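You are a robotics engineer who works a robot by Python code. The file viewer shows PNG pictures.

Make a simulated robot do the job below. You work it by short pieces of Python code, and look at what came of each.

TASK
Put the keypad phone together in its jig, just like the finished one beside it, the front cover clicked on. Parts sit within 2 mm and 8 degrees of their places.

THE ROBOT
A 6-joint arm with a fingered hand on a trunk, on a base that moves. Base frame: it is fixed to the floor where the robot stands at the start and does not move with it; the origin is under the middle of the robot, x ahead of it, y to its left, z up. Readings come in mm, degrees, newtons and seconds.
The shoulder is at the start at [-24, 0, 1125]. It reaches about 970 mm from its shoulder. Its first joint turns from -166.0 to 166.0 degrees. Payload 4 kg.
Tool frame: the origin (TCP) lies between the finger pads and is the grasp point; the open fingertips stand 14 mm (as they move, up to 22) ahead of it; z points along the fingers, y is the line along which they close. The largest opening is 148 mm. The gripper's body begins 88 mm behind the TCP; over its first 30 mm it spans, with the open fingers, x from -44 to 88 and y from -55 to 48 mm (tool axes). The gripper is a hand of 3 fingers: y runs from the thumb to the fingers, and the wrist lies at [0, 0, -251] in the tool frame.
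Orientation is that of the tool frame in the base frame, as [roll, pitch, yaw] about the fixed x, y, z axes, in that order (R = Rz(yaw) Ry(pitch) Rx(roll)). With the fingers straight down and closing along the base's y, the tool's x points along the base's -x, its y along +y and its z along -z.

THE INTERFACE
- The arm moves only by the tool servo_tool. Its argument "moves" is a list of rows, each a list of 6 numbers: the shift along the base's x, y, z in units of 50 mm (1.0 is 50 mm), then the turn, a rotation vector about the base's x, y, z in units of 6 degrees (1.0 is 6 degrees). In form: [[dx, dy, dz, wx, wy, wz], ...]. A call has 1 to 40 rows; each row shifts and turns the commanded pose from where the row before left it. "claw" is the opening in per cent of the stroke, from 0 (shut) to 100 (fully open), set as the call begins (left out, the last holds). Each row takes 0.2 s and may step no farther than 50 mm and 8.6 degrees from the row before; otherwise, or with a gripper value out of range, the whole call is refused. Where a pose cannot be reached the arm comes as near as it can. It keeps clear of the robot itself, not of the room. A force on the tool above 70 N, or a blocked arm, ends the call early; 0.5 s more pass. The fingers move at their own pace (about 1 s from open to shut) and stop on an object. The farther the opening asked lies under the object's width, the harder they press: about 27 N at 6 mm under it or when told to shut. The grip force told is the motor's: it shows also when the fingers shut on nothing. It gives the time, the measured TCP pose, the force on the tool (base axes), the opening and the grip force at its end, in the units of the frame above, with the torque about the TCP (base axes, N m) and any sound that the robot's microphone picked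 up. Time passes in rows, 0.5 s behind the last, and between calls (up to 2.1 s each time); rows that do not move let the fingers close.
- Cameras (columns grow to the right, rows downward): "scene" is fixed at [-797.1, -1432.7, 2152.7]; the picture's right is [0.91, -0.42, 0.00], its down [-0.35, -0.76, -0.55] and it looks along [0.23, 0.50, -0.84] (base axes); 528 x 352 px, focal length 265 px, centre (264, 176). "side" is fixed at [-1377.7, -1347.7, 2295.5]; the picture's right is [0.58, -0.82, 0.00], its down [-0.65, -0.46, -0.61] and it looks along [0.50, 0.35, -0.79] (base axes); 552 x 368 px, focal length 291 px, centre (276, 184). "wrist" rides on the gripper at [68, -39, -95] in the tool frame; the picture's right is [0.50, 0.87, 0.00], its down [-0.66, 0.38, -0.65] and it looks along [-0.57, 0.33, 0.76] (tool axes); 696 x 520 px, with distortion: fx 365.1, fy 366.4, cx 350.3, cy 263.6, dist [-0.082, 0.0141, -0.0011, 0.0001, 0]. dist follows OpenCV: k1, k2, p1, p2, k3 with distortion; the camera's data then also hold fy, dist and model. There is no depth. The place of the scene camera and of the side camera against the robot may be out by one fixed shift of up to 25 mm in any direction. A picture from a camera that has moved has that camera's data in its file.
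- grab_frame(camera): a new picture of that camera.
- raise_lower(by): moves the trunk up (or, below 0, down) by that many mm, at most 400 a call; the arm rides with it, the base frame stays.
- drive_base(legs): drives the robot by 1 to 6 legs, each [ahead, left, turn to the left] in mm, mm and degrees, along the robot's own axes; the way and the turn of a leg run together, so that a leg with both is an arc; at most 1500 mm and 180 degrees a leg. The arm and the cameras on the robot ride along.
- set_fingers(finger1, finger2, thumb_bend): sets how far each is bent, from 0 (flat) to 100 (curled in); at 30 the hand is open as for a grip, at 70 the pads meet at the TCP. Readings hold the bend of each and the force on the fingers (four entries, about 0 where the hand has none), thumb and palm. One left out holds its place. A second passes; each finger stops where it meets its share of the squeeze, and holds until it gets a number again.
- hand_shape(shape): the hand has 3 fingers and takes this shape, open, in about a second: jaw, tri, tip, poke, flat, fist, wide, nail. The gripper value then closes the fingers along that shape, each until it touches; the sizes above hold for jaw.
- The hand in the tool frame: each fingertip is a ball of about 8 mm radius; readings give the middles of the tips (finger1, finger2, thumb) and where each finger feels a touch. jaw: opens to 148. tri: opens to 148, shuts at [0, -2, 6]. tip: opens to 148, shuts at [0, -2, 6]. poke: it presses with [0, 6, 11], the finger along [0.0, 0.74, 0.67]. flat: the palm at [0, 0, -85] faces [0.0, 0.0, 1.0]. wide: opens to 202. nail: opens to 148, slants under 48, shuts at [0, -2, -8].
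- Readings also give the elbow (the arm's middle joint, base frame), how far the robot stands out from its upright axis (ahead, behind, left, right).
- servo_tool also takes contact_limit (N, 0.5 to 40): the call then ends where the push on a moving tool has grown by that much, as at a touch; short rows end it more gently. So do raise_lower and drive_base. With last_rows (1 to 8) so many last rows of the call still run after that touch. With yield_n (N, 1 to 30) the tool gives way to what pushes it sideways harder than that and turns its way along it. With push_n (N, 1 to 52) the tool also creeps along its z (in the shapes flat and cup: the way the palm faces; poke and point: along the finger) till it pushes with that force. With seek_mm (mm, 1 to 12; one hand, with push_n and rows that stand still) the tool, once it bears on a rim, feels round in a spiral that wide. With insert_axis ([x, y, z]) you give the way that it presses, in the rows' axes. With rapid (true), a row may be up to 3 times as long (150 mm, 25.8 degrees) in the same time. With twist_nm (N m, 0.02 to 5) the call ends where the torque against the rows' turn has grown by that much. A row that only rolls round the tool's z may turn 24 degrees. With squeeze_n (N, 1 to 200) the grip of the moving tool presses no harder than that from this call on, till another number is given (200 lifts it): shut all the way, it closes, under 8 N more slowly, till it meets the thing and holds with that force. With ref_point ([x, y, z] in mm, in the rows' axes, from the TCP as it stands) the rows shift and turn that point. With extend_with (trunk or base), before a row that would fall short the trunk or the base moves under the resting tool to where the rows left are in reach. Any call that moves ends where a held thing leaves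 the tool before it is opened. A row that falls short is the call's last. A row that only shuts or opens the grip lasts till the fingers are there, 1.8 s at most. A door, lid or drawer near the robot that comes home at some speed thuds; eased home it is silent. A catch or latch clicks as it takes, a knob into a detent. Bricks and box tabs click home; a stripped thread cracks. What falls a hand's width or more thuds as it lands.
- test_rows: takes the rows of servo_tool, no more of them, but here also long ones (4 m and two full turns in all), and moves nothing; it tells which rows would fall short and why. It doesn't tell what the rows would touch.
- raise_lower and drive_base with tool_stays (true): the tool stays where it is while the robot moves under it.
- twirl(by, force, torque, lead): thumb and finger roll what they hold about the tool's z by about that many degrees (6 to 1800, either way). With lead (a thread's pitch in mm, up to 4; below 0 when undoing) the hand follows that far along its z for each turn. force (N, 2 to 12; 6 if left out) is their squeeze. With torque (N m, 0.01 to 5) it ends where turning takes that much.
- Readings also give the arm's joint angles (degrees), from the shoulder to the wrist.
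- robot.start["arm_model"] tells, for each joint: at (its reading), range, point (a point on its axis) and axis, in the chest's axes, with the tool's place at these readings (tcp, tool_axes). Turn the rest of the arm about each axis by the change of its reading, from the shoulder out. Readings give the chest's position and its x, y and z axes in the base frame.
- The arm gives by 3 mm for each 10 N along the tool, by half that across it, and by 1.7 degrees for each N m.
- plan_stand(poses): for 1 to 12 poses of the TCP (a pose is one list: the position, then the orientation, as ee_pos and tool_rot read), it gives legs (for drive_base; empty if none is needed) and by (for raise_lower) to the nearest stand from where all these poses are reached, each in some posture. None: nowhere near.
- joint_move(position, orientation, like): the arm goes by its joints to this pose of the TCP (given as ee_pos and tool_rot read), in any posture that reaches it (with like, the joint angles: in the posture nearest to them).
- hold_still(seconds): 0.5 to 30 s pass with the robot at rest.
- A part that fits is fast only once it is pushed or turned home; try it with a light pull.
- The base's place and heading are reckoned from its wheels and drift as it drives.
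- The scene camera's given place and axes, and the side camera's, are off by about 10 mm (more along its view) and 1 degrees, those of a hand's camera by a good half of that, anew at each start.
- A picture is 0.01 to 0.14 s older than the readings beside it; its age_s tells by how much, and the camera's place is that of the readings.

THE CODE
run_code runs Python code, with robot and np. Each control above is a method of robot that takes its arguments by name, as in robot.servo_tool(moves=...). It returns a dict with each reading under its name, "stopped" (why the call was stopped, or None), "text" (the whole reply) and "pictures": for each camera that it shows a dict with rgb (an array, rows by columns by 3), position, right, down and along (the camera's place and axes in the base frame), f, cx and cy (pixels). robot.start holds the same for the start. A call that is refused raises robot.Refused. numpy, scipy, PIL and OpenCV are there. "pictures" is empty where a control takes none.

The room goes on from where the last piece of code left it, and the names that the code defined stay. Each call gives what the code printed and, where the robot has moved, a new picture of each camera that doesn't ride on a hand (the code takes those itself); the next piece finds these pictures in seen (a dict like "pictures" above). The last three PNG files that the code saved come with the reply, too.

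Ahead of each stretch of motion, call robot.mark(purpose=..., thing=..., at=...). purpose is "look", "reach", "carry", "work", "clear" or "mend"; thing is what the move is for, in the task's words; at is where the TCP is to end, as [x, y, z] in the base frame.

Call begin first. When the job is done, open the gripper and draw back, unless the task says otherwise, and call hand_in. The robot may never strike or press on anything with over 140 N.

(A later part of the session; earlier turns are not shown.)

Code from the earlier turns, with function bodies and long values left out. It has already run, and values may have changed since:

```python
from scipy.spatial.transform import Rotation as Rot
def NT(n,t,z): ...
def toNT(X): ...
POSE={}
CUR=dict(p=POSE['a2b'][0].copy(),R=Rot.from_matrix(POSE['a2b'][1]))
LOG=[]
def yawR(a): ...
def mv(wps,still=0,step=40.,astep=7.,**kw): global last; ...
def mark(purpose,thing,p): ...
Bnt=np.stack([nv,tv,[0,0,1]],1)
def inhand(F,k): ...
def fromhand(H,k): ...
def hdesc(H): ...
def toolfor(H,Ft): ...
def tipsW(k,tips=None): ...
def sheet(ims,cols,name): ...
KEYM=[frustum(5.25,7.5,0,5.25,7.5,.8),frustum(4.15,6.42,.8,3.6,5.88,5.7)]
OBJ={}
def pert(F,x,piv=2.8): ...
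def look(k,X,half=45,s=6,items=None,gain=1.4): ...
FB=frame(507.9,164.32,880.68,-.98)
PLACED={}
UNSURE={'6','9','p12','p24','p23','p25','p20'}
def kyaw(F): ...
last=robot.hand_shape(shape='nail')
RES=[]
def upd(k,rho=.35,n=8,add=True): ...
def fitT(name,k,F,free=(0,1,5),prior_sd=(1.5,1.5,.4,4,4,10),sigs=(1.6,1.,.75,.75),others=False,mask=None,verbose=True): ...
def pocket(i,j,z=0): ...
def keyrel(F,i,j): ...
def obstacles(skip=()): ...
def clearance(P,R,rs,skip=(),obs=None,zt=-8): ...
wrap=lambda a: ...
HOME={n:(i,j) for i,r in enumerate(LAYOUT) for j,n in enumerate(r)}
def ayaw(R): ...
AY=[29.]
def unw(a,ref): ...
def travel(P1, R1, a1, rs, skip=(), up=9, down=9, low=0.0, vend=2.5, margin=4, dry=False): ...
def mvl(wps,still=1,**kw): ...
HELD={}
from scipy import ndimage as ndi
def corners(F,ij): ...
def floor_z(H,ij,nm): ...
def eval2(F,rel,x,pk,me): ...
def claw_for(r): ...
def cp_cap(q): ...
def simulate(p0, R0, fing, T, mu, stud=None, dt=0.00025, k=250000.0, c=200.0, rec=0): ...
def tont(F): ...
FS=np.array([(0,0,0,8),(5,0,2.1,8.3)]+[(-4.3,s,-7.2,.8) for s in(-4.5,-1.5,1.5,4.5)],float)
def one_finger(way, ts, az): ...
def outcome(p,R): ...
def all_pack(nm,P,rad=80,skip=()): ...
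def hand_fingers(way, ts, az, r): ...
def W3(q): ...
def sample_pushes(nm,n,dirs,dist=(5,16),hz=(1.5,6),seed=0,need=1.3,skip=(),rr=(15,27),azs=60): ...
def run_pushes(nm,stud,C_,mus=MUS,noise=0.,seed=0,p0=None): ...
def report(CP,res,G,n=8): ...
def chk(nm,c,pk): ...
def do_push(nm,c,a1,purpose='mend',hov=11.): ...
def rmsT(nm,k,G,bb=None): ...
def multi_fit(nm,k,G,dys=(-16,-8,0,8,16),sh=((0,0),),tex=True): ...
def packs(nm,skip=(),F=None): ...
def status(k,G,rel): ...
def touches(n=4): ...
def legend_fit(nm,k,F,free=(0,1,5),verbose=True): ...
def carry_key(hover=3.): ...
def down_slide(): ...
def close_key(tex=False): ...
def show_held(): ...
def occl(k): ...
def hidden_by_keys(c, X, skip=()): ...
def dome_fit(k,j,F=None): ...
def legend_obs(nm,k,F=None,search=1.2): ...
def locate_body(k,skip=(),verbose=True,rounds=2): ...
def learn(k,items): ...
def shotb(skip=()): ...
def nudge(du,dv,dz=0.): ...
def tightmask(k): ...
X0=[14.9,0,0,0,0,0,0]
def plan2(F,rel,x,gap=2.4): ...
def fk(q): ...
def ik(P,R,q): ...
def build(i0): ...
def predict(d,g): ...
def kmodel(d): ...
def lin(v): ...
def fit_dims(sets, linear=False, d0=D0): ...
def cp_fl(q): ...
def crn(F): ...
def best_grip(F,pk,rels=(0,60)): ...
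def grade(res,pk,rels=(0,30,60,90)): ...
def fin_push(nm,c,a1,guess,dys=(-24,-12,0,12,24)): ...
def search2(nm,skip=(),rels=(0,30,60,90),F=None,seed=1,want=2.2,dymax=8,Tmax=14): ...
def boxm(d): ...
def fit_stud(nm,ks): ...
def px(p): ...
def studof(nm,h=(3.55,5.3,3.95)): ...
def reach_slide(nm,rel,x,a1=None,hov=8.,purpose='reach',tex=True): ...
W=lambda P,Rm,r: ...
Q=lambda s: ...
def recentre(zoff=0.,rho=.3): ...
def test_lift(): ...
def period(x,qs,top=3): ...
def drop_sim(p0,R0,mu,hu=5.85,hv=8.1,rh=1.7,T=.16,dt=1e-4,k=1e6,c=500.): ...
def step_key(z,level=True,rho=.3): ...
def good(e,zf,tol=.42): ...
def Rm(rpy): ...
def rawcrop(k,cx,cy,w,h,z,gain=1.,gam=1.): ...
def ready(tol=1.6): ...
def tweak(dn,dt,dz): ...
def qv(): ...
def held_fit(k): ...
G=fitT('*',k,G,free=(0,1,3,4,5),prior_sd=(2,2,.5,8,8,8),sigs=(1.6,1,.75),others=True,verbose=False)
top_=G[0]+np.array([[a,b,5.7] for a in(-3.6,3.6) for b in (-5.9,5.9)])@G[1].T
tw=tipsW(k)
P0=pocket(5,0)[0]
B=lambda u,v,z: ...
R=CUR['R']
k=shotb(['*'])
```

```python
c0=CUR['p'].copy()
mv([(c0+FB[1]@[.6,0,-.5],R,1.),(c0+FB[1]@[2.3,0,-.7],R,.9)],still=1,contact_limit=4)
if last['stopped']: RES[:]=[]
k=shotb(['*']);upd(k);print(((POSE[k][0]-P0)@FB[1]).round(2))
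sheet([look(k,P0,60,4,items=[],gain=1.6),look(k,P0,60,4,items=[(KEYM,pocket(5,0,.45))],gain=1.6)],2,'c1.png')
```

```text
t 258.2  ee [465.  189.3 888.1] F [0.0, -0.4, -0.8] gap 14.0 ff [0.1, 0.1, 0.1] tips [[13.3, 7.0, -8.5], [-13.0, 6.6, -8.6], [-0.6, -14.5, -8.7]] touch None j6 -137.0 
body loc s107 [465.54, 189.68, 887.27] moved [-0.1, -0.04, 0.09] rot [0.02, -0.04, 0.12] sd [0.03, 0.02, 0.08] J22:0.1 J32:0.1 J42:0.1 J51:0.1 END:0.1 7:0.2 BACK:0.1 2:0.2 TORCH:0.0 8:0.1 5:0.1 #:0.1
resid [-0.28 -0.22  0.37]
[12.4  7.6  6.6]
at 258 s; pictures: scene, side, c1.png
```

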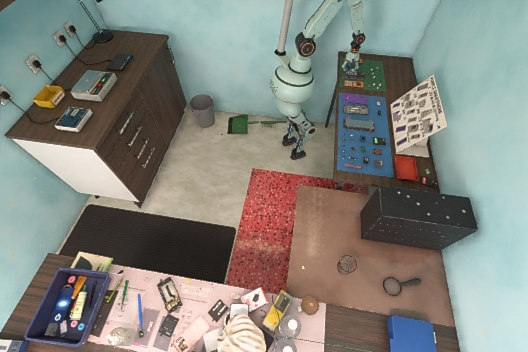

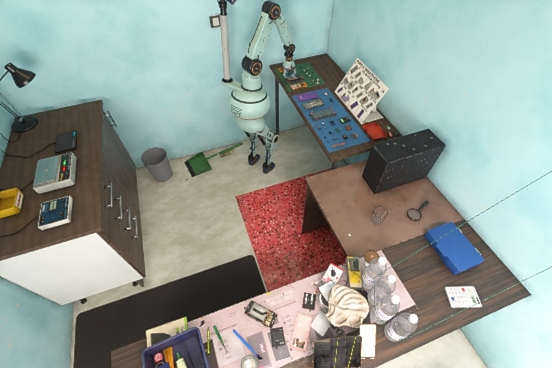

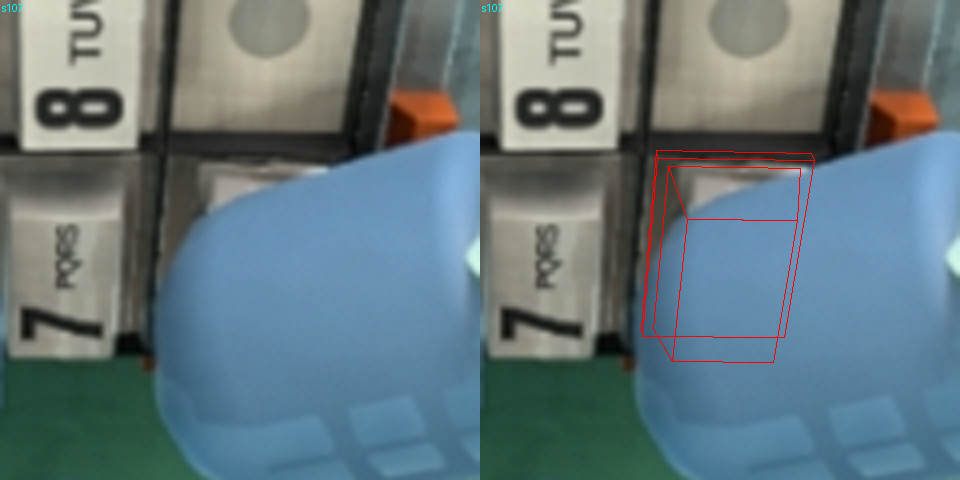

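```python
mark('clear','* key',B(6,7.7,20))
mv([(CUR['p']+[0,0,4],R,5),(B(6,5,20),R,10)])
k=shotb(['*']);upd(k)
def seat_check(nm,k):
    ij=HOME[nm];PLACED[nm]=ij;OBJ[nm]=(KEYM,pocket(*ij,.45))
    F=fitT(nm,k,OBJ[nm][1],free=range(6),prior_sd=(1,1,.5,6,6,5),others=True,verbose=False)
    F3=fitT(nm,k,OBJ[nm][1],free=(0,1,5),others=True,verbose=False);OBJ[nm]=(KEYM,F3);UNSURE.discard(nm)
    print('SEAT',nm,keyrel(F,*ij).round(2).tolist(),'flat fit',keyrel(F3,*ij).round(2).tolist()[:4])
    sheet([look(k,F[0],55,5,items=[],gain=1.5),look(k,F[0],55,5,items=[(KEYM,F3)],gain=1.5)],2,'c2.png')
seat_check('*',k);HELD.pop('r0',None)
```

```text
t 259.3  ee [457.3 188.1 899.1] F [0.6, 0.4, -0.2] gap 14.0 ff [0.0, 0.1, 0.1] tips [[13.3, 7.0, -8.5], [-13.0, 6.6, -8.6], [-0.6, -14.5, -8.7]] touch None j6 -136.7 
body loc s108 [458.41, 187.13, 900.24] moved [-0.03, -0.02, -0.03] rot [0.02, 0.02, 0.13] sd [0.05, 0.04, 0.1] J22:0.1 J32:0.2 J42:0.1 J51:0.1 END:0.1 7:0.2 BACK:0.1 2:0.2 TORCH:0.0 8:0.0 5:0.1 #:0.1
resid [-0.62 -0.08 -0.25]
SEAT * [-1.49, 1.15, 0.11, -0.49, -0.01, 11.56] flat fit [-0.36, 0.83, 0.45, -1.46]
at 259 s; pictures: scene, side, c2.png
```

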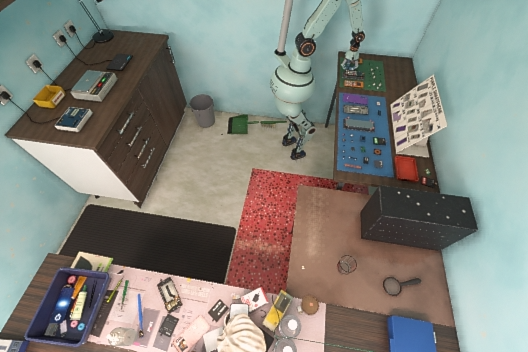

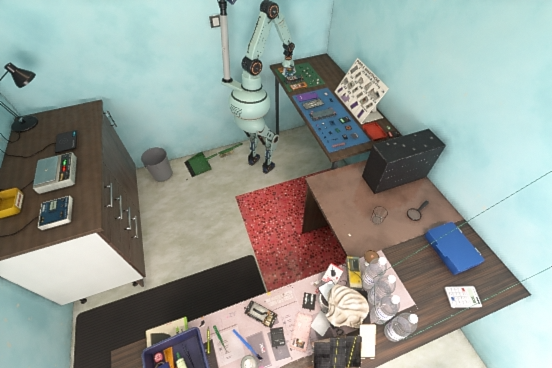

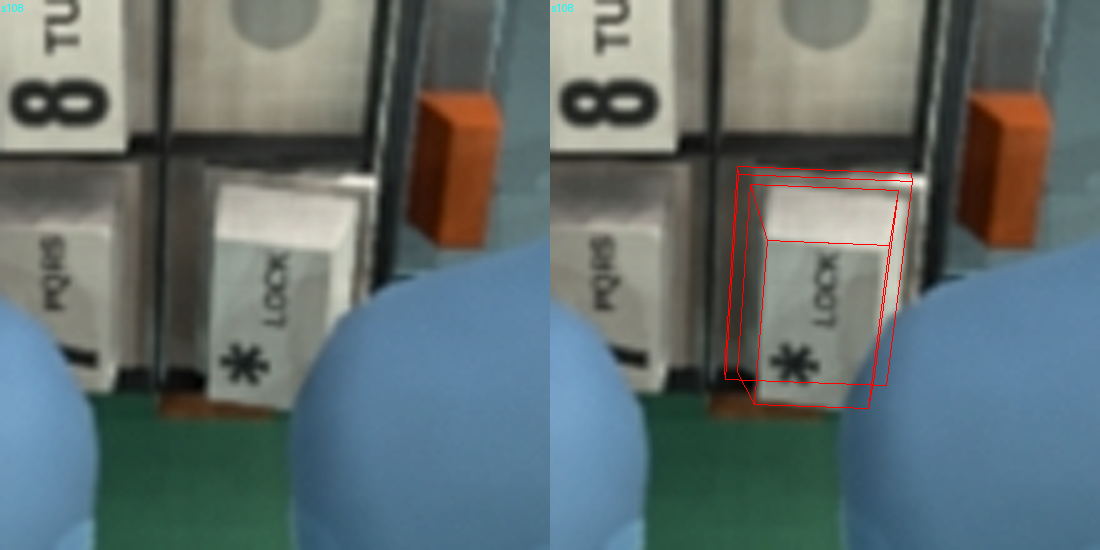

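```python
OBJ['*']=(KEYM,G);PLACED.pop('*');UNSURE.add('*')
S=B(6.2,12.7,4.9);E=B(9.6,12.7,4.9)
ob=[o for o in obstacles() if o[0] in PLACED or o[0]=='*']
print([clearance(p,R,22,obs=ob) for p in (S+[0,0,6],S+[0,0,3],S)],clearance(E,R,22,obs=[o for o in ob if o[0]!='*']),claw_for(22))
mark('mend','* key',E)
mv([(S+[0,0,6],R,9),(S,R,3)],still=1,claw=claw_for(22),squeeze_n=200,contact_limit=2.5)
if last['stopped']: RES[:]=[]
k=shotb(['*']);upd(k);print(((POSE[k][0]-P0)@FB[1]).round(2),((tipsW(k)-P0)@FB[1]).round(1))
sheet([look(k,P0,60,4,items=[],gain=1.6),look(k,P0,60,4,items=[(KEYM,G)],gain=1.6)],2,'c1.png')
```

```text
[(3.8, '*'), (1.9, '*'), (1.4, '*')] (4.5, '2') 17.852941176470587
t 260.5  ee [457.9 195.4 885.7] F [0.3, 0.2, 1.0] gap 24.7 ff [0.0, 0.0, 0.0] tips [[18.1, 9.4, -8.9], [-17.8, 10.9, -8.2], [-0.4, -21.5, -8.1]] touch None j6 -135.6 
body loc s109 [458.82, 195.1, 885.91] moved [-0.09, -0.05, 0.06] rot [0.01, 0.02, 0.16] sd [0.04, 0.02, 0.09] J22:0.1 J32:0.0 J42:0.1 J51:0.1 END:0.0 7:0.0 BACK:0.0 2:0.1 TORCH:0.0 8:0.1 5:0.1 #:0.0
resid [-0.68  0.18  0.2 ]
[ 5.6 12.9  5.2] [[-11.4   1.7  14.2]
 [  4.8  33.8  13.4]
 [ 24.6   2.8  13.2]]
at 261 s; pictures: scene, side, c1.png
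```

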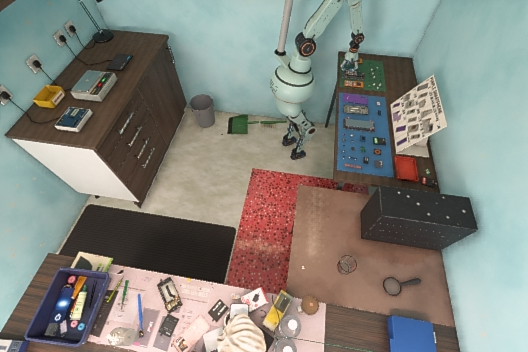

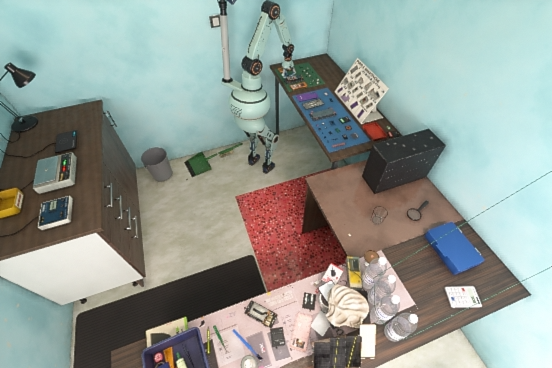

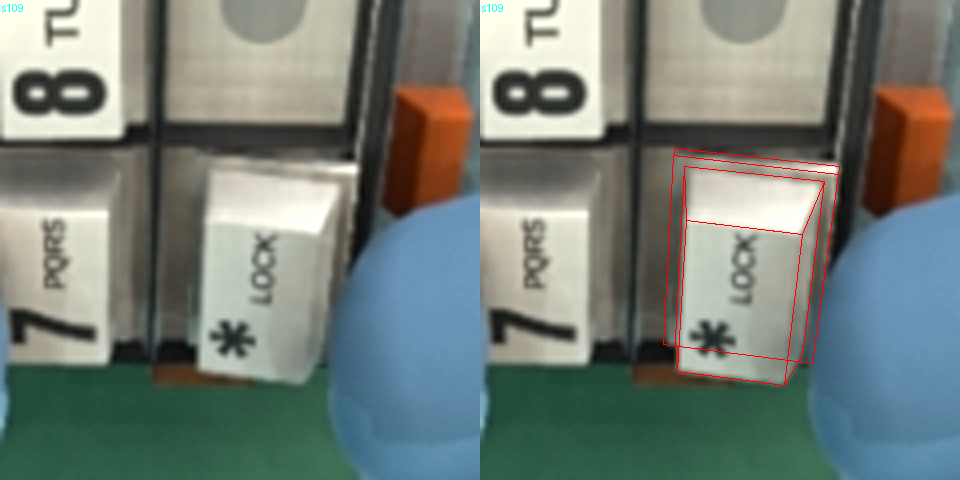

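```python
mv([(CUR['p']+FB[1]@[2.7,0,-.2],R,1.4)],still=1,contact_limit=2.5)
if last['stopped']: RES[:]=[]
k=shotb(['*']);upd(k);print(((POSE[k][0]-P0)@FB[1]).round(2))
F=fitT('*',k,pert(pocket(5,0,.8),np.r_[0,0,0,0,4,0]),free=range(6),prior_sd=(1,1,.5,6,8,5),sigs=(2.5,1.6,1,.75),others=True,verbose=False);print(keyrel(F,5,0).round(2))
sheet([look(k,P0,60,4,items=[],gain=1.6),look(k,P0,60,4,items=[(KEYM,F)],gain=1.6)],2,'c1.png')
```

```text
t 261.3  ee [459.9 195.2 885.7] F [0.8, 0.1, -0.5] gap 24.7 ff [0.0, 0.1, 0.2] tips [[18.1, 9.4, -8.9], [-17.8, 10.9, -8.2], [-0.4, -21.5, -8.1]] touch None j6 -135.9 
body loc s110 [461.05, 194.14, 884.72] moved [-0.06, -0.01, -0.04] rot [-0.01, -0.03, 0.07] sd [0.03, 0.02, 0.09] J22:0.0 J32:0.1 J42:0.1 J51:0.0 END:0.0 7:0.1 BACK:0.0 2:0.1 TORCH:0.0 8:0.0 5:0.0 #:0.0
resid [-0.98 -0.63 -0.67]
[ 7.8 12.   4. ]
[ 0.1  1.4 -0.6 -1.   2.6  0.3]
at 261 s; pictures: scene, side, c1.png
```

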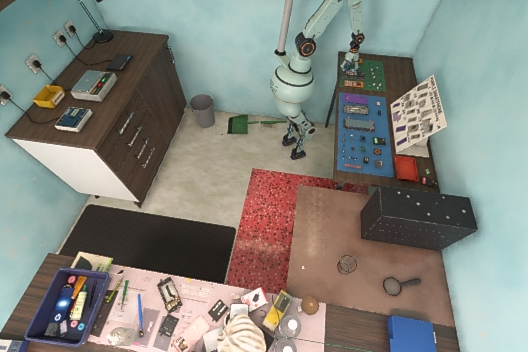

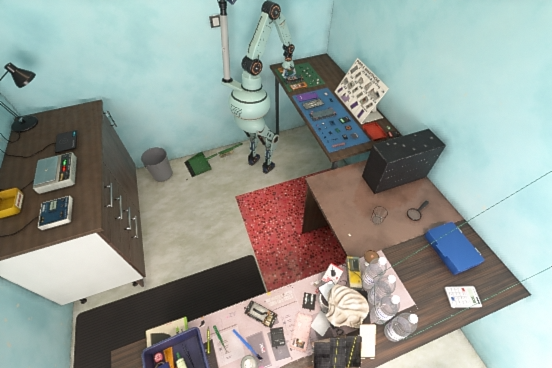

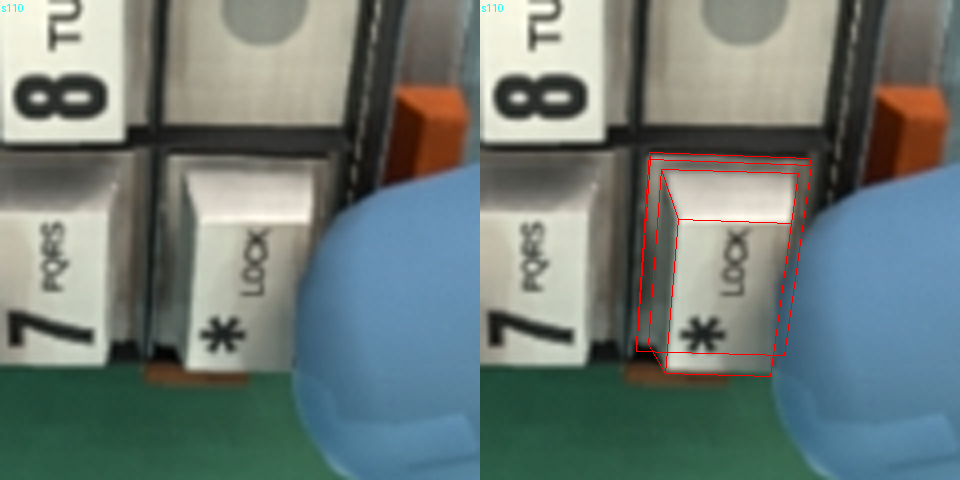

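```python
mark('clear','* key',B(7,12,19))
mv([(CUR['p']+FB[1]@[-1,0,3],R,4),(B(7,12,19),R,11)])
k=shotb(['*']);upd(k);seat_check('*',k)
print(keyrel(OBJ['7'][1],4,0).round(2))
```

```text
t 262.4  ee [459.2 194.1 899.7] F [0.5, -0.7, 0.3] gap 24.7 ff [0.0, 0.0, 0.0] tips [[18.1, 9.4, -8.9], [-17.8, 10.9, -8.2], [-0.4, -21.5, -8.1]] touch None j6 -135.4 
body loc s111 [460.22, 194.17, 899.42] moved [-0.06, -0.02, -0.1] rot [-0.02, 0.02, 0.07] sd [0.04, 0.03, 0.09] J22:0.1 J30:0.2 J32:0.1 J42:0.0 J51:0.1 END:0.0 7:0.2 BACK:0.0 2:0.1 TORCH:0.0 8:0.1 5:0.0 #:0.0
resid [-0.28 -0.17 -0.43]
SEAT * [0.01, -0.25, 0.91, 0.27, -2.2, 2.63] flat fit [0.22, 0.15, 0.45, -0.3]
[ 0.2  0.1  0.3 -0.2  0.3  2.1]
at 262 s; pictures: scene, side, c2.png
```

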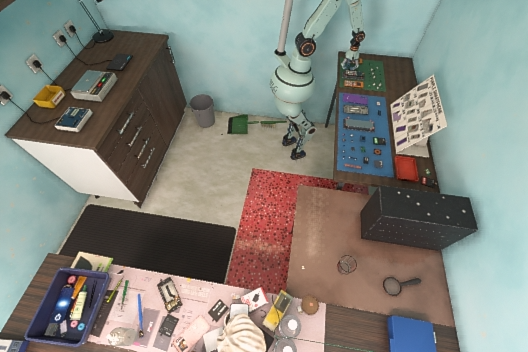

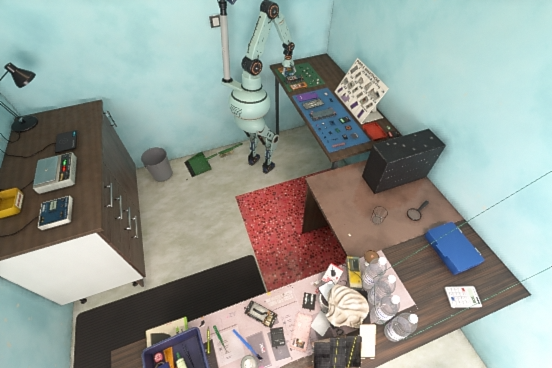

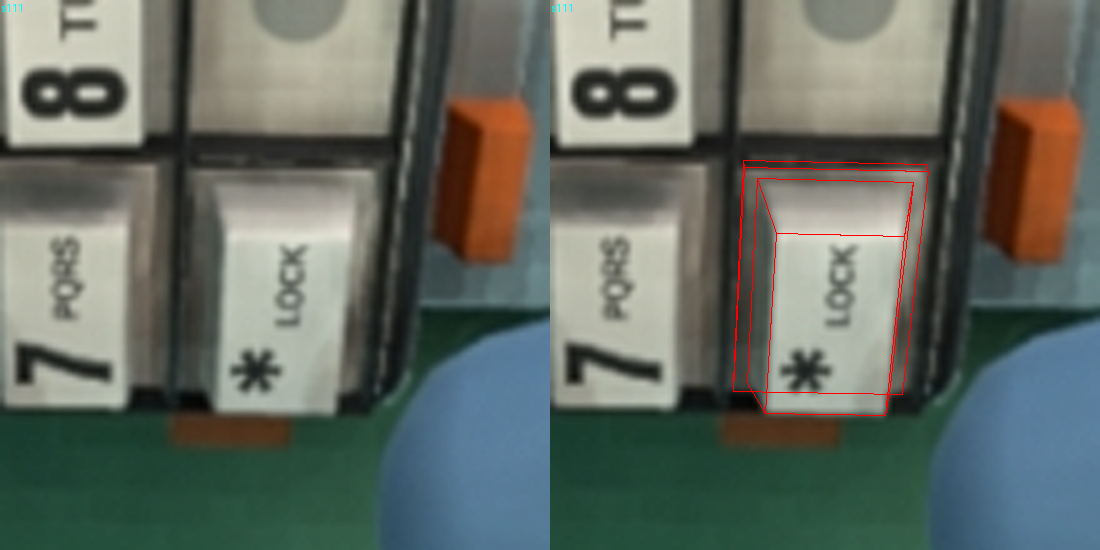

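```python
def smooth(wps,vmax=11.,acc=2.2,kdeg=1.6,sig=3.,v0=1.5):
    Ps=np.array([CUR['p']]+[w[0] for w in wps]);Rs=[CUR['R']]+[w[1] for w in wps]
    ang=np.r_[0,np.cumsum([(Rs[i+1]*Rs[i].inv()).magnitude()*57.3 for i in range(len(wps))])]
    Q=np.c_[Ps,ang*kdeg];d=np.linalg.norm(np.diff(Q,axis=0),axis=1);keep=np.r_[True,d>1e-6];Q=Q[keep];Rs=[r for r,k_ in zip(Rs,keep) if k_];s=np.r_[0,np.cumsum(d[d>1e-6])]
    g=np.linspace(0,s[-1],int(s[-1]/.25)+2);D=np.stack([np.interp(g,s,Q[:,j]) for j in range(4)]+[g],1);m=int(4*sig/.25)
    m=min(m,len(D)-1);Dp=np.vstack([2*D[0]-D[m:0:-1],D,2*D[-1]-D[-2:-m-2:-1]]);D=ndi.gaussian_filter1d(Dp,sig/.25,axis=0)[m:-m];D[0,:4]=Q[0];D[-1,:4]=Q[-1]
    ds=np.linalg.norm(np.diff(D[:,:4],axis=0),axis=1)+1e-9;T=np.diff(D[:,:3],axis=0)/ds[:,None];kap=np.r_[0,np.linalg.norm(np.diff(T,axis=0),axis=1)/ds[1:],0]
    v=np.minimum(vmax,np.sqrt(acc*1.5/(kap+1e-6)));v[0]=v[-1]=v0
    for i in range(1,len(v)): v[i]=min(v[i],np.sqrt(v[i-1]**2+2*acc*ds[i-1]))
    for i in range(len(v)-2,-1,-1): v[i]=min(v[i],np.sqrt(v[i+1]**2+2*acc*ds[i]))
    t=np.r_[0,np.cumsum(2*ds/(v[1:]+v[:-1]))];n=int(np.ceil(t[-1]));tt=np.linspace(0,t[-1],n+1)[1:]
    X=np.stack([np.interp(tt,t,D[:,j]) for j in range(4)],1)
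    from scipy.spatial.transform import Slerp
    aa=Q[:,3]+np.arange(len(Q))*1e-6;sl=Slerp(aa,Rot.concatenate(Rs))
    out=[(x[:3],sl(np.clip(x[3],aa[0],aa[-1])),50) for x in X];out[-1]=(wps[-1][0],wps[-1][1],50);return out
def carry_key(hover=3.):
    nm=HELD['nm'];ij=HOME[nm];H=HELD['H'];zf=floor_z(H,ij,nm);HELD['zf']=zf
    P,R=toolfor(H,pocket(*ij,max(hover,zf+1.2)));a1=AY[0]+wrap(-1-kyaw(fromhand(H,HELD['k2']))) if 'a1' not in HELD else HELD.pop('a1')
    mark('carry',nm+' key',toolfor(H,pocket(*ij,zf))[0]);UNSURE.add(nm);OBJ.pop(nm)
    w0=travel(P,R,unw(ayaw(R),a1),11.5,up=max(3,min(12,867.5-CUR['p'][2])) if CUR['p'][2]<862 else 7,down=7,low=4,vend=2,margin=5,ds=15,da=6.)
    vm=10.
    while True:
        w=smooth(w0,vmax=vm,kdeg=max(1.6,vm/6.5))
        if len(w)<=40 or vm>=13: break
        vm+=1
    print('rows',len(w),'vmax',vm)
    mvl(w)
    if last['stopped']: RES[:]=[];k=shotb();upd(k);AY[0]=unw(ayaw(CUR['R']),AY[0]);return k
    k=shotb();upd(k);F,e=held_fit(k);print('floor',round(zf,1));HELD['r0']=len(RES)-1
    sheet([look(k,F[0],45,5,items=[],gain=1.8),look(k,F[0],45,5,items=[(KEYM,F)],gain=1.8)],2,'c1.png');return k
# dry test
sv=dict(CUR);CUR['p']=NT(691,291,855.4);CUR['R']=yawR(50);a_=AY[0];AY[0]=50
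w0=travel(pocket(2,2,7)[0],yawR(-1),-1,11.5,up=12,down=7,low=4,vend=2,margin=5,ds=15,da=6.,dry=True,skip=['3']);w=smooth(w0,vmax=10)
print(len(w));print(np.array([np.r_[toNT(x[0]),ayaw(x[1])] for x in w]).round(1))
CUR.update(sv);AY[0]=a_
for nm in ['3']:
    F=OBJ[nm][1];pk,me=packs(nm)
    for rel in (0,60,120,180,240,300):
        c,ck,nz=eval2(F,rel,X0,pk,me);S,M,R=plan2(F,rel,X0);H=inhand(F,'s111');Hh=(R.inv().apply(F[0]-M),R.inv().as_matrix()@F[1])
        print(nm,rel,'clear',round(c[0],1),c[1],'a pick',round(ayaw(R),0),'a place',round(wrap(ayaw(R)-kyaw(F)-1),0),'floor',floor_z(Hh,HOME[nm],nm))
```

```text
33
[[691.  291.  858.   50. ]
 [690.9 291.  862.7  50. ]
 [689.9 290.2 866.8  49.7]
 [686.8 288.  868.8  48.9]
 [681.6 284.3 870.1  47.6]
 [674.7 279.4 871.4  45.9]
 [667.1 273.9 872.8  43.9]
 [659.4 268.5 874.3  42. ]
 [651.8 263.  875.7  40.1]
 [644.2 257.6 877.1  38.1]
 [636.5 252.2 878.6  36.2]
 [628.9 246.7 880.1  34.2]
 [621.3 241.3 881.5  32.3]
 [613.6 235.8 883.   30.4]
 [606.  230.4 884.5  28.4]
 [598.4 225.  886.   26.5]
 [590.7 219.5 887.4  24.6]
 [583.1 214.1 888.9  22.6]
 [575.5 208.6 890.4  20.7]
 [567.8 203.2 891.8  18.8]
 [560.2 197.7 892.8  16.8]
 [552.5 192.2 893.8  14.9]
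 [544.8 186.8 894.9  12.9]
 [537.1 181.3 895.9  11. ]
 [529.5 175.8 896.7   9. ]
 [521.7 170.3 897.1   7.1]
 [514.  164.8 897.3   5.1]
 [506.3 159.3 897.2   3.2]
 [499.3 154.3 897.1   1.4]
 [494.1 150.6 896.2   0.1]
 [490.9 148.4 894.1  -0.7]
 [490.  147.7 890.3  -1. ]
 [489.9 147.6 887.7  -1. ]]
3 0 clear 3.3 mat a pick 50.0 a place -1.0 floor 3.3
3 60 clear 3.3 mat a pick 110.0 a place 59.0 floor 3.3
3 120 clear 3.3 mat a pick 170.0 a place 119.0 floor 3.3
3 180 clear 3.3 mat a pick -130.0 a place 179.0 floor 3.3
3 240 clear 3.3 mat a pick -70.0 a place -121.0 floor 3.3
3 300 clear 3.3 mat a pick -10.0 a place -61.0 floor 3.3
at 262 s; pictures: none, as the robot has not moved
```

```python
GH=2.7
k=reach_slide('3',240,X0,a1=-70.)
```

```text
t 266.8  ee [694.  291.  863.4] F [-0.3, -0.5, -0.8] gap 13.1 ff [0.0, 0.0, 0.0] tips [[13.2, 7.7, -8.3], [-11.4, 7.2, -8.0], [0.2, -13.5, -7.7]] touch None j6 -0.6 
loc s112 [693.2  291.2  863.26] d [-0.55  0.29 -0.21] sd [0.11 0.18 0.21] 7 bad ['p01']
resid [ 1.65 -0.09 -0.21]
[(6.99, [690.99, 290.9, 852.65, 49.31]), (6.99, [690.99, 290.9, 852.65, 49.31]), (7.0, [691.02, 290.93, 852.65, 49.59]), (7.01, [691.02, 290.93, 852.65, 49.66])]
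plan now ((np.float64(3.1500000000001362), 'mat'), np.float64(2.0344406919369398), np.float64(2.700000000000044)) hand off [-2.2 -0.3  0.1] r [15.3 13.5 13.5]
at 267 s; pictures: scene, side, c1.png
```

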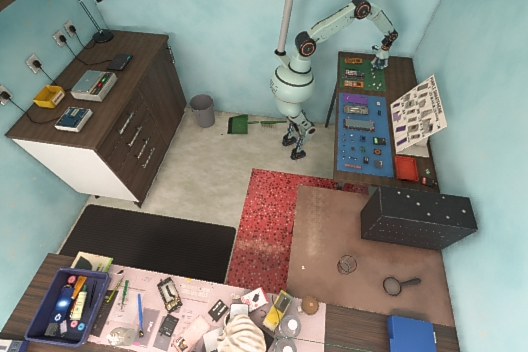

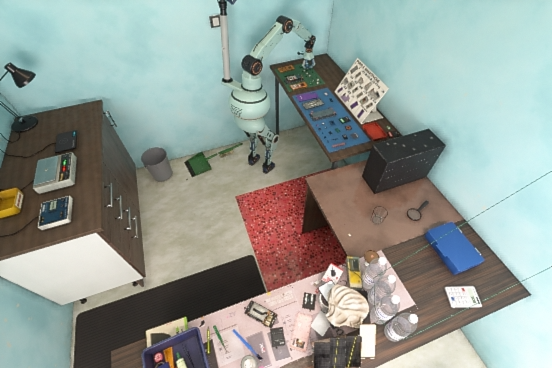

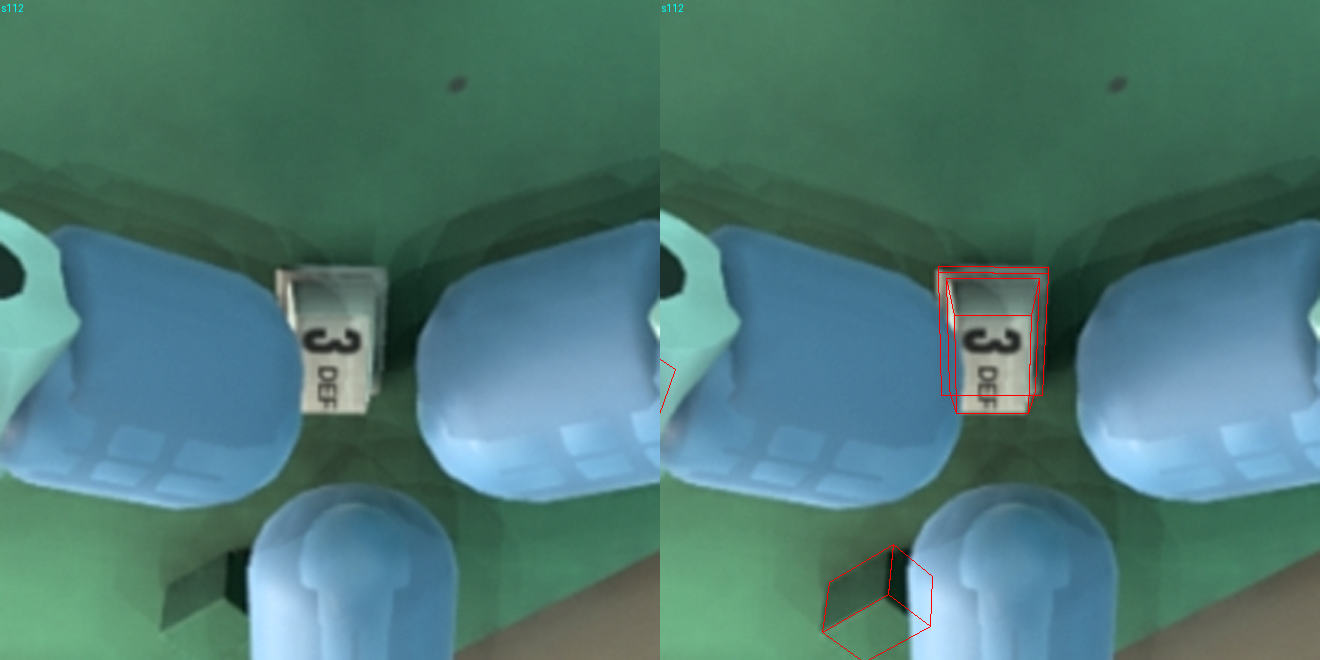

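```python
down_slide()
print(ready())
if ready(): close_key();print('along,q',qv())
```

```text
t 267.9  ee [690.2 290.4 855.9] F [0.3, -1.1, -1.1] gap 13.1 ff [0.1, 0.0, 0.1] tips [[13.2, 7.7, -8.3], [-11.4, 7.2, -8.0], [0.2, -13.5, -7.7]] touch None j6 -0.1 
loc s113 [690.84 290.74 855.07] d [-0.24  0.64 -0.89] sd [0.11 0.18 0.22] 6 bad []
resid [ 0.4  -0.17 -0.31]
[(5.5, [690.92, 290.77, 852.65, 48.32]), (5.51, [690.95, 290.8, 852.65, 48.49]), (5.51, [690.92, 290.77, 852.65, 48.32])]
tips in key frame [[13.1, 7.8, 10.7], [0.6, -13.4, 10.4], [-11.8, 6.8, 10.1]] height 2.42 rel -119.2 hand tilt [-0.1 -0. ]
closing clearance (np.float64(2.859726613021098), 'mat') centre off (key frame) [ 0.1 -0.   0.3]
True
t 269.1  ee [690.2 290.4 856.1] F [-0.07, -0.19, 0.38] gap 7.4 ff [1.6, 1.7, 2.0] tips [[9.8, 6.0, -7.8], [-10.0, 5.8, -7.8], [0.2, -11.0, -7.7]] touch [[6.8, 0.1, 0.3], [-4.6, 4.1, -1.3], [2.8, -6.6, -0.3]] j6 -0.1 
loc s114 [690.82 290.68 855.33] d [-0.3   0.7  -0.79] sd [0.11 0.17 0.21] 7 bad ['p01']
resid [ 0.43 -0.13 -0.01]
[(3.85, [0.27, 0.48, 2.68, 120.48]), (3.85, [0.26, 0.48, 2.68, 120.46]), (3.86, [0.27, 0.49, 2.68, 120.47])]
legend s114 [0.24, 0.48, 2.68, 121.08, 0.05, 0.02] rms 0.07 n 880 sd [0.  0.  0.3]
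legend s114 [0.24, 0.48, 2.68, 121.07, 0.05, 0.02] rms 0.071 n 882 sd [0.  0.  0.3]
r [11.5 11.6 11. ]
touch z [[0.2, -0.2], [-0.9, 0.0], [0.9, 0.3]] mean [[7.2, -0.2, 0.0], [-4.7, 4.2, -0.4], [3.1, -6.0, 0.6]] ff [1.6 1.8 2. ] gap 7.4 None
along,q (np.float64(-0.03), np.float64(2.27))
at 270 s; pictures: scene, side, c1.png
```

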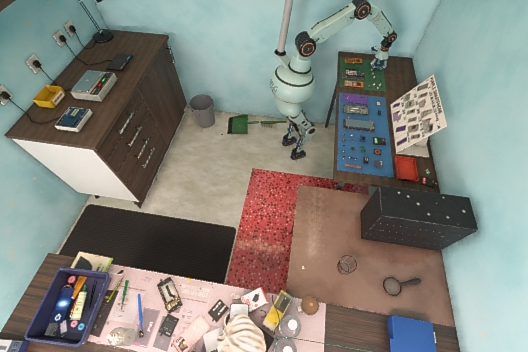

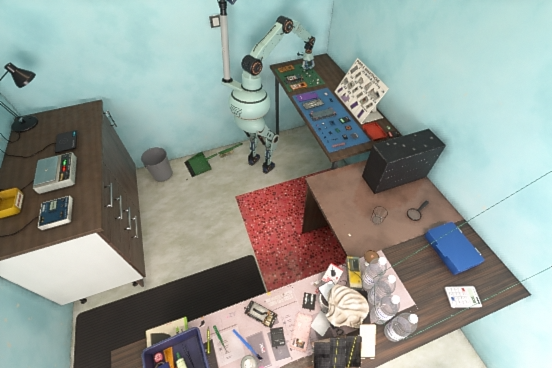

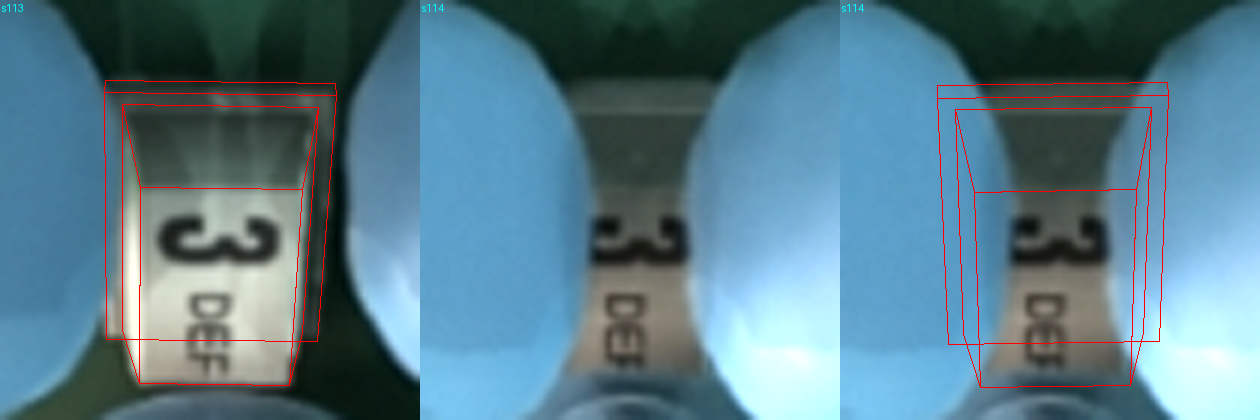

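```python
def set_yaw(y):
    k=HELD['kl'];F=fromhand(HELD['H'],k);F1=legend_fit(HELD['nm'],k,pert(F,np.r_[0,0,0,0,0,wrap(y-hdesc(HELD['H'])[3])]),free=(0,1));HELD['H']=inhand(F1,k)
set_yaw(120.3)
HELD['a1']=-121.
k=carry_key(3);print(last['stopped'],AY,qv())
```

```text
legend s114 [0.23, 0.46, 2.68, 120.3, 0.05, 0.02] rms 0.073 n 877 sd [0. 0.]
rows 33 vmax 10.0
t 277.0  ee [488.9 146.1 888.5] F [0.4, -0.6, 0.4] gap 7.2 ff [1.7, 2.0, 1.5] tips [[9.8, 6.0, -7.8], [-10.0, 5.8, -7.8], [0.2, -11.0, -7.7]] touch [[7.0, 0.1, 0.5], [-5.9, 2.3, -0.6], [3.5, -6.7, 0.4]] j6 34.6 
body loc s115 [489.32, 145.2, 888.5] moved [-0.03, 0.01, 0.17] rot [-0.0, 0.04, 0.07] sd [0.03, 0.03, 0.08] J00:0.0 J10:0.1 J20:0.1 J30:0.3 J51:0.1 7:0.8 2:0.1 TORCH:0.2 8:0.1 5:0.1 *:0.2
resid [ 0.07 -2.19  0.47]
WARNING sag 0.42
key vs pocket [0.28, -2.45, 4.72, 0.13, 0.01, -0.03] in hand [0.4, 0.73, 3.1, 120.3, 0.05, 0.02] rms 0.062 touch True
floor 3.5
None [np.float64(-121.27827376076567)] (np.float64(-0.01), np.float64(2.65))
at 277 s; pictures: scene, side, c1.png
```

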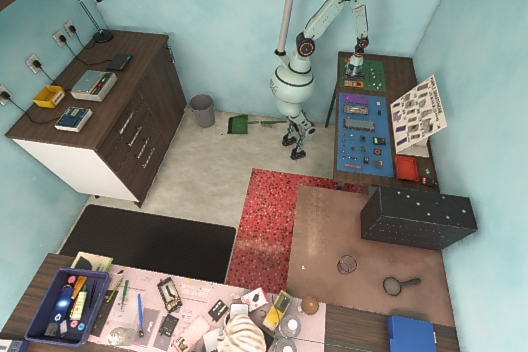

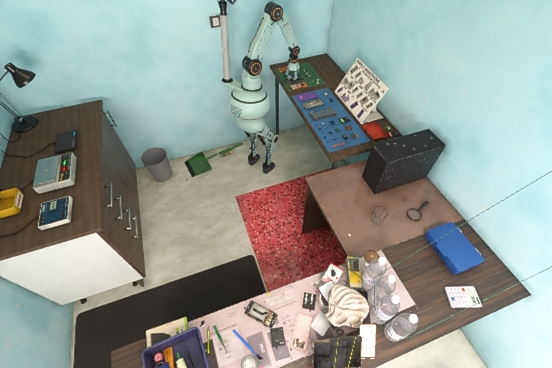

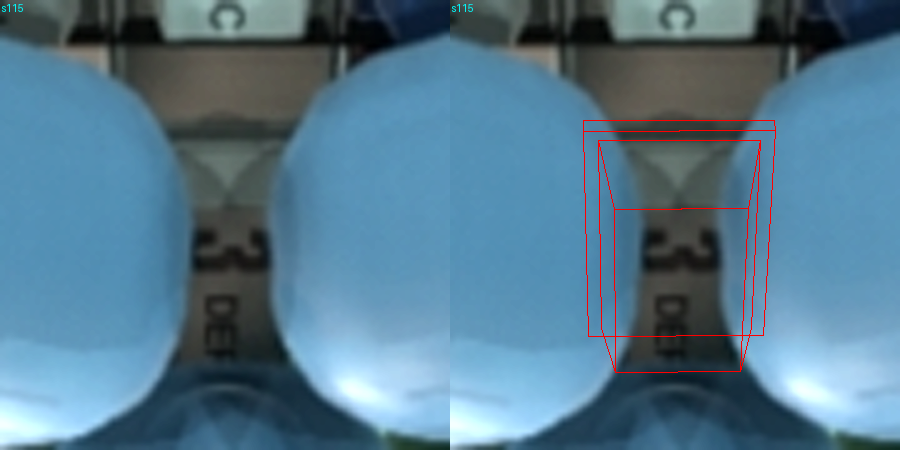

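```python
F,e=step_key(3.0);print(last['stopped'],good(e,2.7))
```

```text
delta [-0.2  1.8 -1.6]
t 277.7  ee [487.6 149.2 887.4] F [-1.2, 0.6, 0.0] gap 7.2 ff [1.8, 1.9, 1.5] tips [[9.8, 6.0, -7.8], [-10.0, 5.8, -7.8], [0.2, -11.0, -7.7]] touch [[7.5, 0.5, 0.2], [-6.5, 2.1, -0.7], [4.1, -5.5, 0.1]] j6 35.2 
body loc s116 [487.83, 147.96, 887.51] moved [-0.06, -0.01, 0.11] rot [0.01, 0.01, 0.1] sd [0.03, 0.03, 0.09] J00:0.0 J10:0.1 J20:0.1 J30:0.3 7:0.4 2:0.1 8:0.0 5:0.1 *:0.2
resid [-1.1  -1.06  0.95]
key vs pocket [-1.26, 0.27, 3.73, 0.13, -0.05, 0.03] in hand [0.39, 0.73, 3.1, 120.3, 0.05, 0.02] rms 0.064 touch True
None False
at 278 s; pictures: scene, side
```

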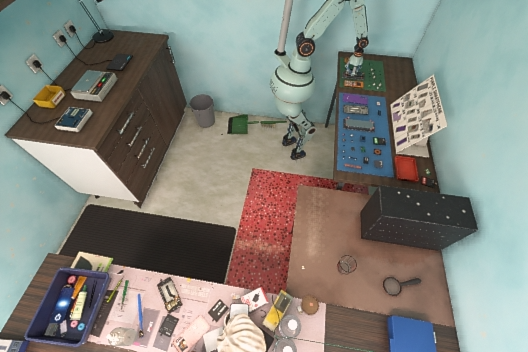

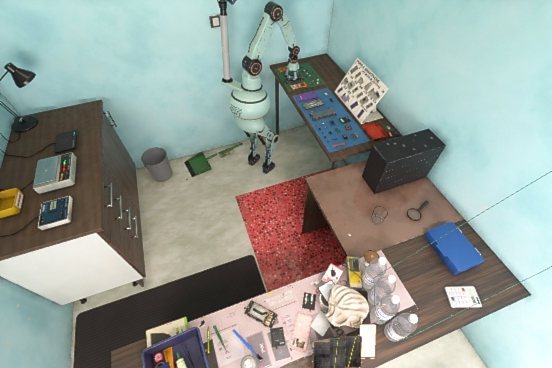

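```python
F,e=nudge(1.0,-.1,-.6);print(last['stopped'],good(e,2.7))
```

```text
t 278.3  ee [489.5 150.  887.9] F [0.3, -0.9, -0.9] gap 7.2 ff [1.8, 1.9, 1.5] tips [[9.8, 6.0, -7.8], [-10.0, 5.8, -7.8], [0.2, -11.0, -7.7]] touch [[6.7, -0.6, 0.0], [-6.2, 2.3, -0.7], [4.3, -6.4, -0.7]] j6 35.2 
body loc s117 [489.47, 148.24, 887.59] moved [-0.05, -0.01, 0.16] rot [0.02, 0.03, 0.11] sd [0.03, 0.03, 0.1] J00:0.1 J10:0.2 J20:0.1 J30:0.3 7:0.3 2:0.1 5:0.1 *:0.1
resid [-0.47 -0.45  1.47]
key vs pocket [0.37, 0.6, 3.81, 0.1, 0.05, -0.0] in hand [0.41, 0.72, 3.1, 120.3, 0.05, 0.02] rms 0.064 touch True
None False
at 278 s; pictures: scene, side
```

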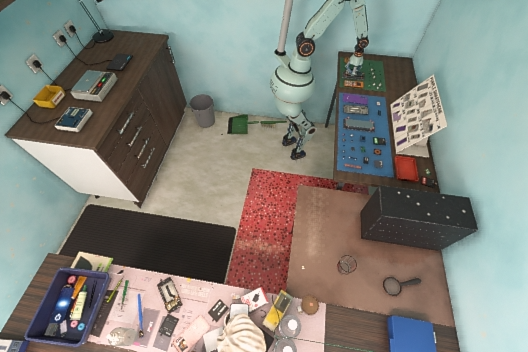

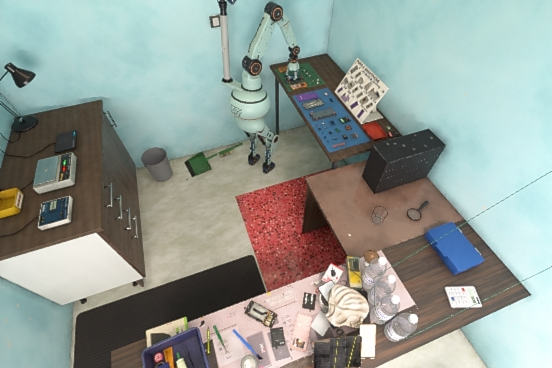

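```python
F,e=nudge(-.1,-.45,-.7);print(last['stopped'],good(e,2.7))
```

```text
t 278.6  ee [489.2 148.5 886.7] F [0.3, -0.7, 0.3] gap 7.2 ff [1.8, 1.9, 1.5] tips [[9.8, 6.0, -7.8], [-10.0, 5.8, -7.8], [0.2, -11.0, -7.7]] touch [[7.2, 0.4, -0.4], [-6.0, 2.0, -0.8], [4.4, -5.3, 0.6]] j6 34.9 
body loc s118 [489.77, 147.25, 886.56] moved [-0.06, -0.02, 0.16] rot [0.02, 0.03, 0.19] sd [0.03, 0.03, 0.1] J00:0.1 J10:0.1 J20:0.0 J30:0.2 7:0.2 2:0.0 5:0.1 *:0.1
resid [-0.19 -0.83  0.91]
key vs pocket [0.68, -0.38, 2.78, 0.1, 0.07, 0.0] in hand [0.4, 0.71, 3.1, 120.3, 0.05, 0.02] rms 0.063 touch True
None False
at 279 s; pictures: scene, side
```

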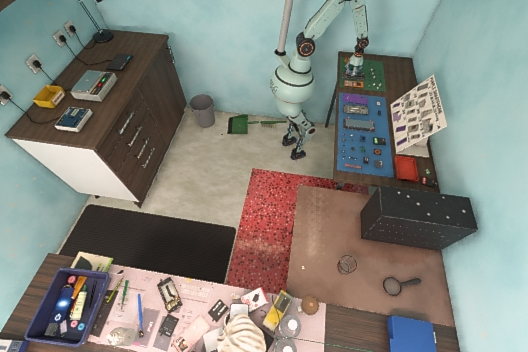

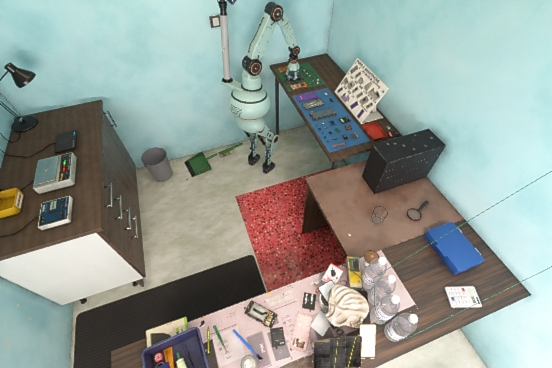

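```python
F,e=nudge(-.45,.2,0);print(last['stopped'],good(e,2.7))
```

```text
t 279.1  ee [488.8 149.2 885.1] F [0.2, -0.4, 0.9] gap 7.3 ff [3.1, 2.1, 1.7] tips [[9.8, 6.0, -7.8], [-10.0, 5.8, -7.8], [0.2, -11.0, -7.7]] touch [[7.8, 1.8, -0.2], [-6.6, 2.1, -0.4], [3.4, -5.9, 0.3]] j6 35.1 
body loc s119 [488.64, 148.02, 885.85] moved [-0.07, -0.03, 0.09] rot [0.0, 0.03, 0.08] sd [0.03, 0.03, 0.1] J00:0.1 J10:0.3 J20:0.1 J30:0.2 7:0.2 2:0.1 5:0.0 *:0.1
resid [-0.82 -0.13  0.07]
key vs pocket [-0.48, 0.33, 2.07, 0.1, 0.14, 0.02] in hand [0.36, 0.72, 3.1, 120.3, 0.05, 0.02] rms 0.063 touch True
None False
at 279 s; pictures: scene, side
```

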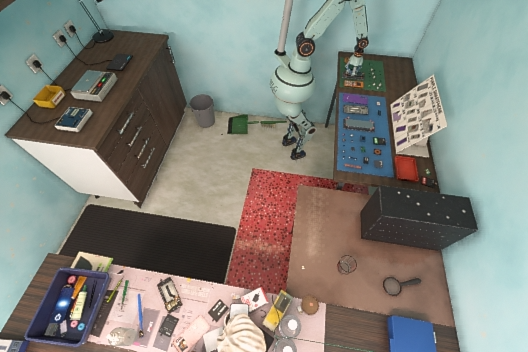

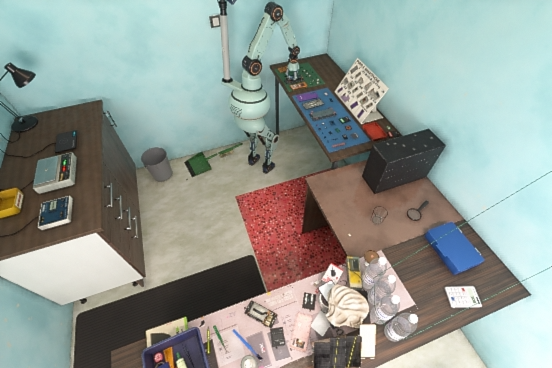

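```python
F,e=nudge(.3,-.1,.1);print(last['stopped'],good(e,2.7))
```

```text
t 279.5  ee [488.7 149.1 885.2] F [-0.3, -0.4, 0.2] gap 7.3 ff [2.3, 2.2, 1.6] tips [[9.8, 6.0, -7.8], [-10.0, 5.8, -7.8], [0.2, -11.0, -7.7]] touch [[7.9, 1.1, 0.5], [-5.5, 2.3, -1.3], [4.1, -5.6, -0.1]] j6 35.0 
body loc s120 [488.56, 147.99, 885.92] moved [-0.08, -0.02, 0.08] rot [0.01, 0.03, 0.08] sd [0.03, 0.03, 0.1] J00:0.1 J10:0.3 J20:0.1 J30:0.2 7:0.1 2:0.1 5:0.0 *:0.1
resid [-0.84  0.09 -0.05]
key vs pocket [-0.55, 0.32, 2.14, 0.1, 0.15, 0.03] in hand [0.38, 0.71, 3.1, 120.3, 0.05, 0.02] rms 0.064 touch True
None False
at 280 s; pictures: scene, side
```

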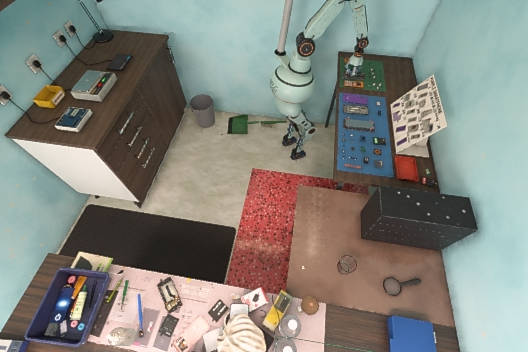

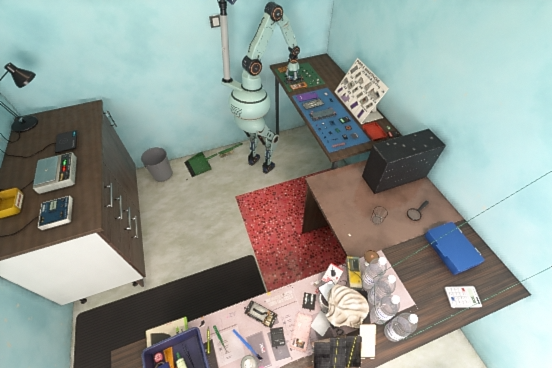

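```python
CH=(np.array(last['chest position'],float),np.array(last['chest axes'],float).T)
qn=np.array(last['joint angles'])[[0,1,3,4,5,6]];p_,R_,J=fk(qn);print(toNT(p_),np.round(J[:3].T@Bnt*.1,2))
def jtable(ks,nlog):
    cum=np.zeros(3);Rc=Rot.identity();cs=[]
    for L in LOG:
        for r in L[4]: cum=cum+np.array(r[:3])*50;Rc=Rot.from_rotvec(np.array(r[3:])*6,degrees=True)*Rc
        cs.append((cum.copy(),Rc))
    cs=cs[-nlog:];k0=ks[0]
    for k_,c_ in zip(ks,cs):
        a=np.linalg.solve(J,np.r_[POSE[k_][0]-POSE[k0][0],Rot.from_matrix(POSE[k_][1]@POSE[k0][1].T).as_rotvec(degrees=True)])
        c=np.linalg.solve(J,np.r_[c_[0]-cs[0][0],(c_[1]*cs[0][1].inv()).as_rotvec(degrees=True)])
        print(k_,'cmd',np.round(c,3).tolist(),'act',np.round(a,3).tolist())
jtable(['s115','s116','s117','s118','s119','s120'],6)
```

```text
[488.6 148.7 886.1] [[ 0.1 -0.7  0. ]
 [-0.4 -0.1 -0.7]
 [-0.9 -0.2 -0.3]
 [-0.   0.2  0. ]
 [-0.4 -0.  -0. ]
 [ 0.  -0.  -0. ]]
s115 cmd [-0.0, -0.0, -0.0, -0.0, 0.0, -0.0] act [-0.0, -0.0, -0.0, -0.0, 0.0, -0.0]
s116 cmd [-0.297, 0.235, -0.016, -0.021, -0.237, 0.303] act [-0.499, 0.07, 0.124, -0.226, -0.161, 0.695]
s117 cmd [-0.256, 0.408, -0.19, -0.009, -0.233, 0.25] act [-0.435, 0.183, -0.143, -0.016, -0.045, 0.468]
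s118 cmd [-0.196, 0.5, -0.151, 0.049, -0.359, 0.131] act [-0.267, 0.354, -0.157, 0.147, -0.187, 0.151]
s119 cmd [-0.24, 0.465, -0.077, 0.048, -0.4, 0.174] act [-0.375, 0.376, 0.025, 0.351, -0.386, 0.056]
s120 cmd [-0.215, 0.474, -0.128, 0.042, -0.357, 0.157] act [-0.363, 0.362, 0.032, 0.385, -0.367, 0.018]
at 280 s; pictures: none, as the robot has not moved
```

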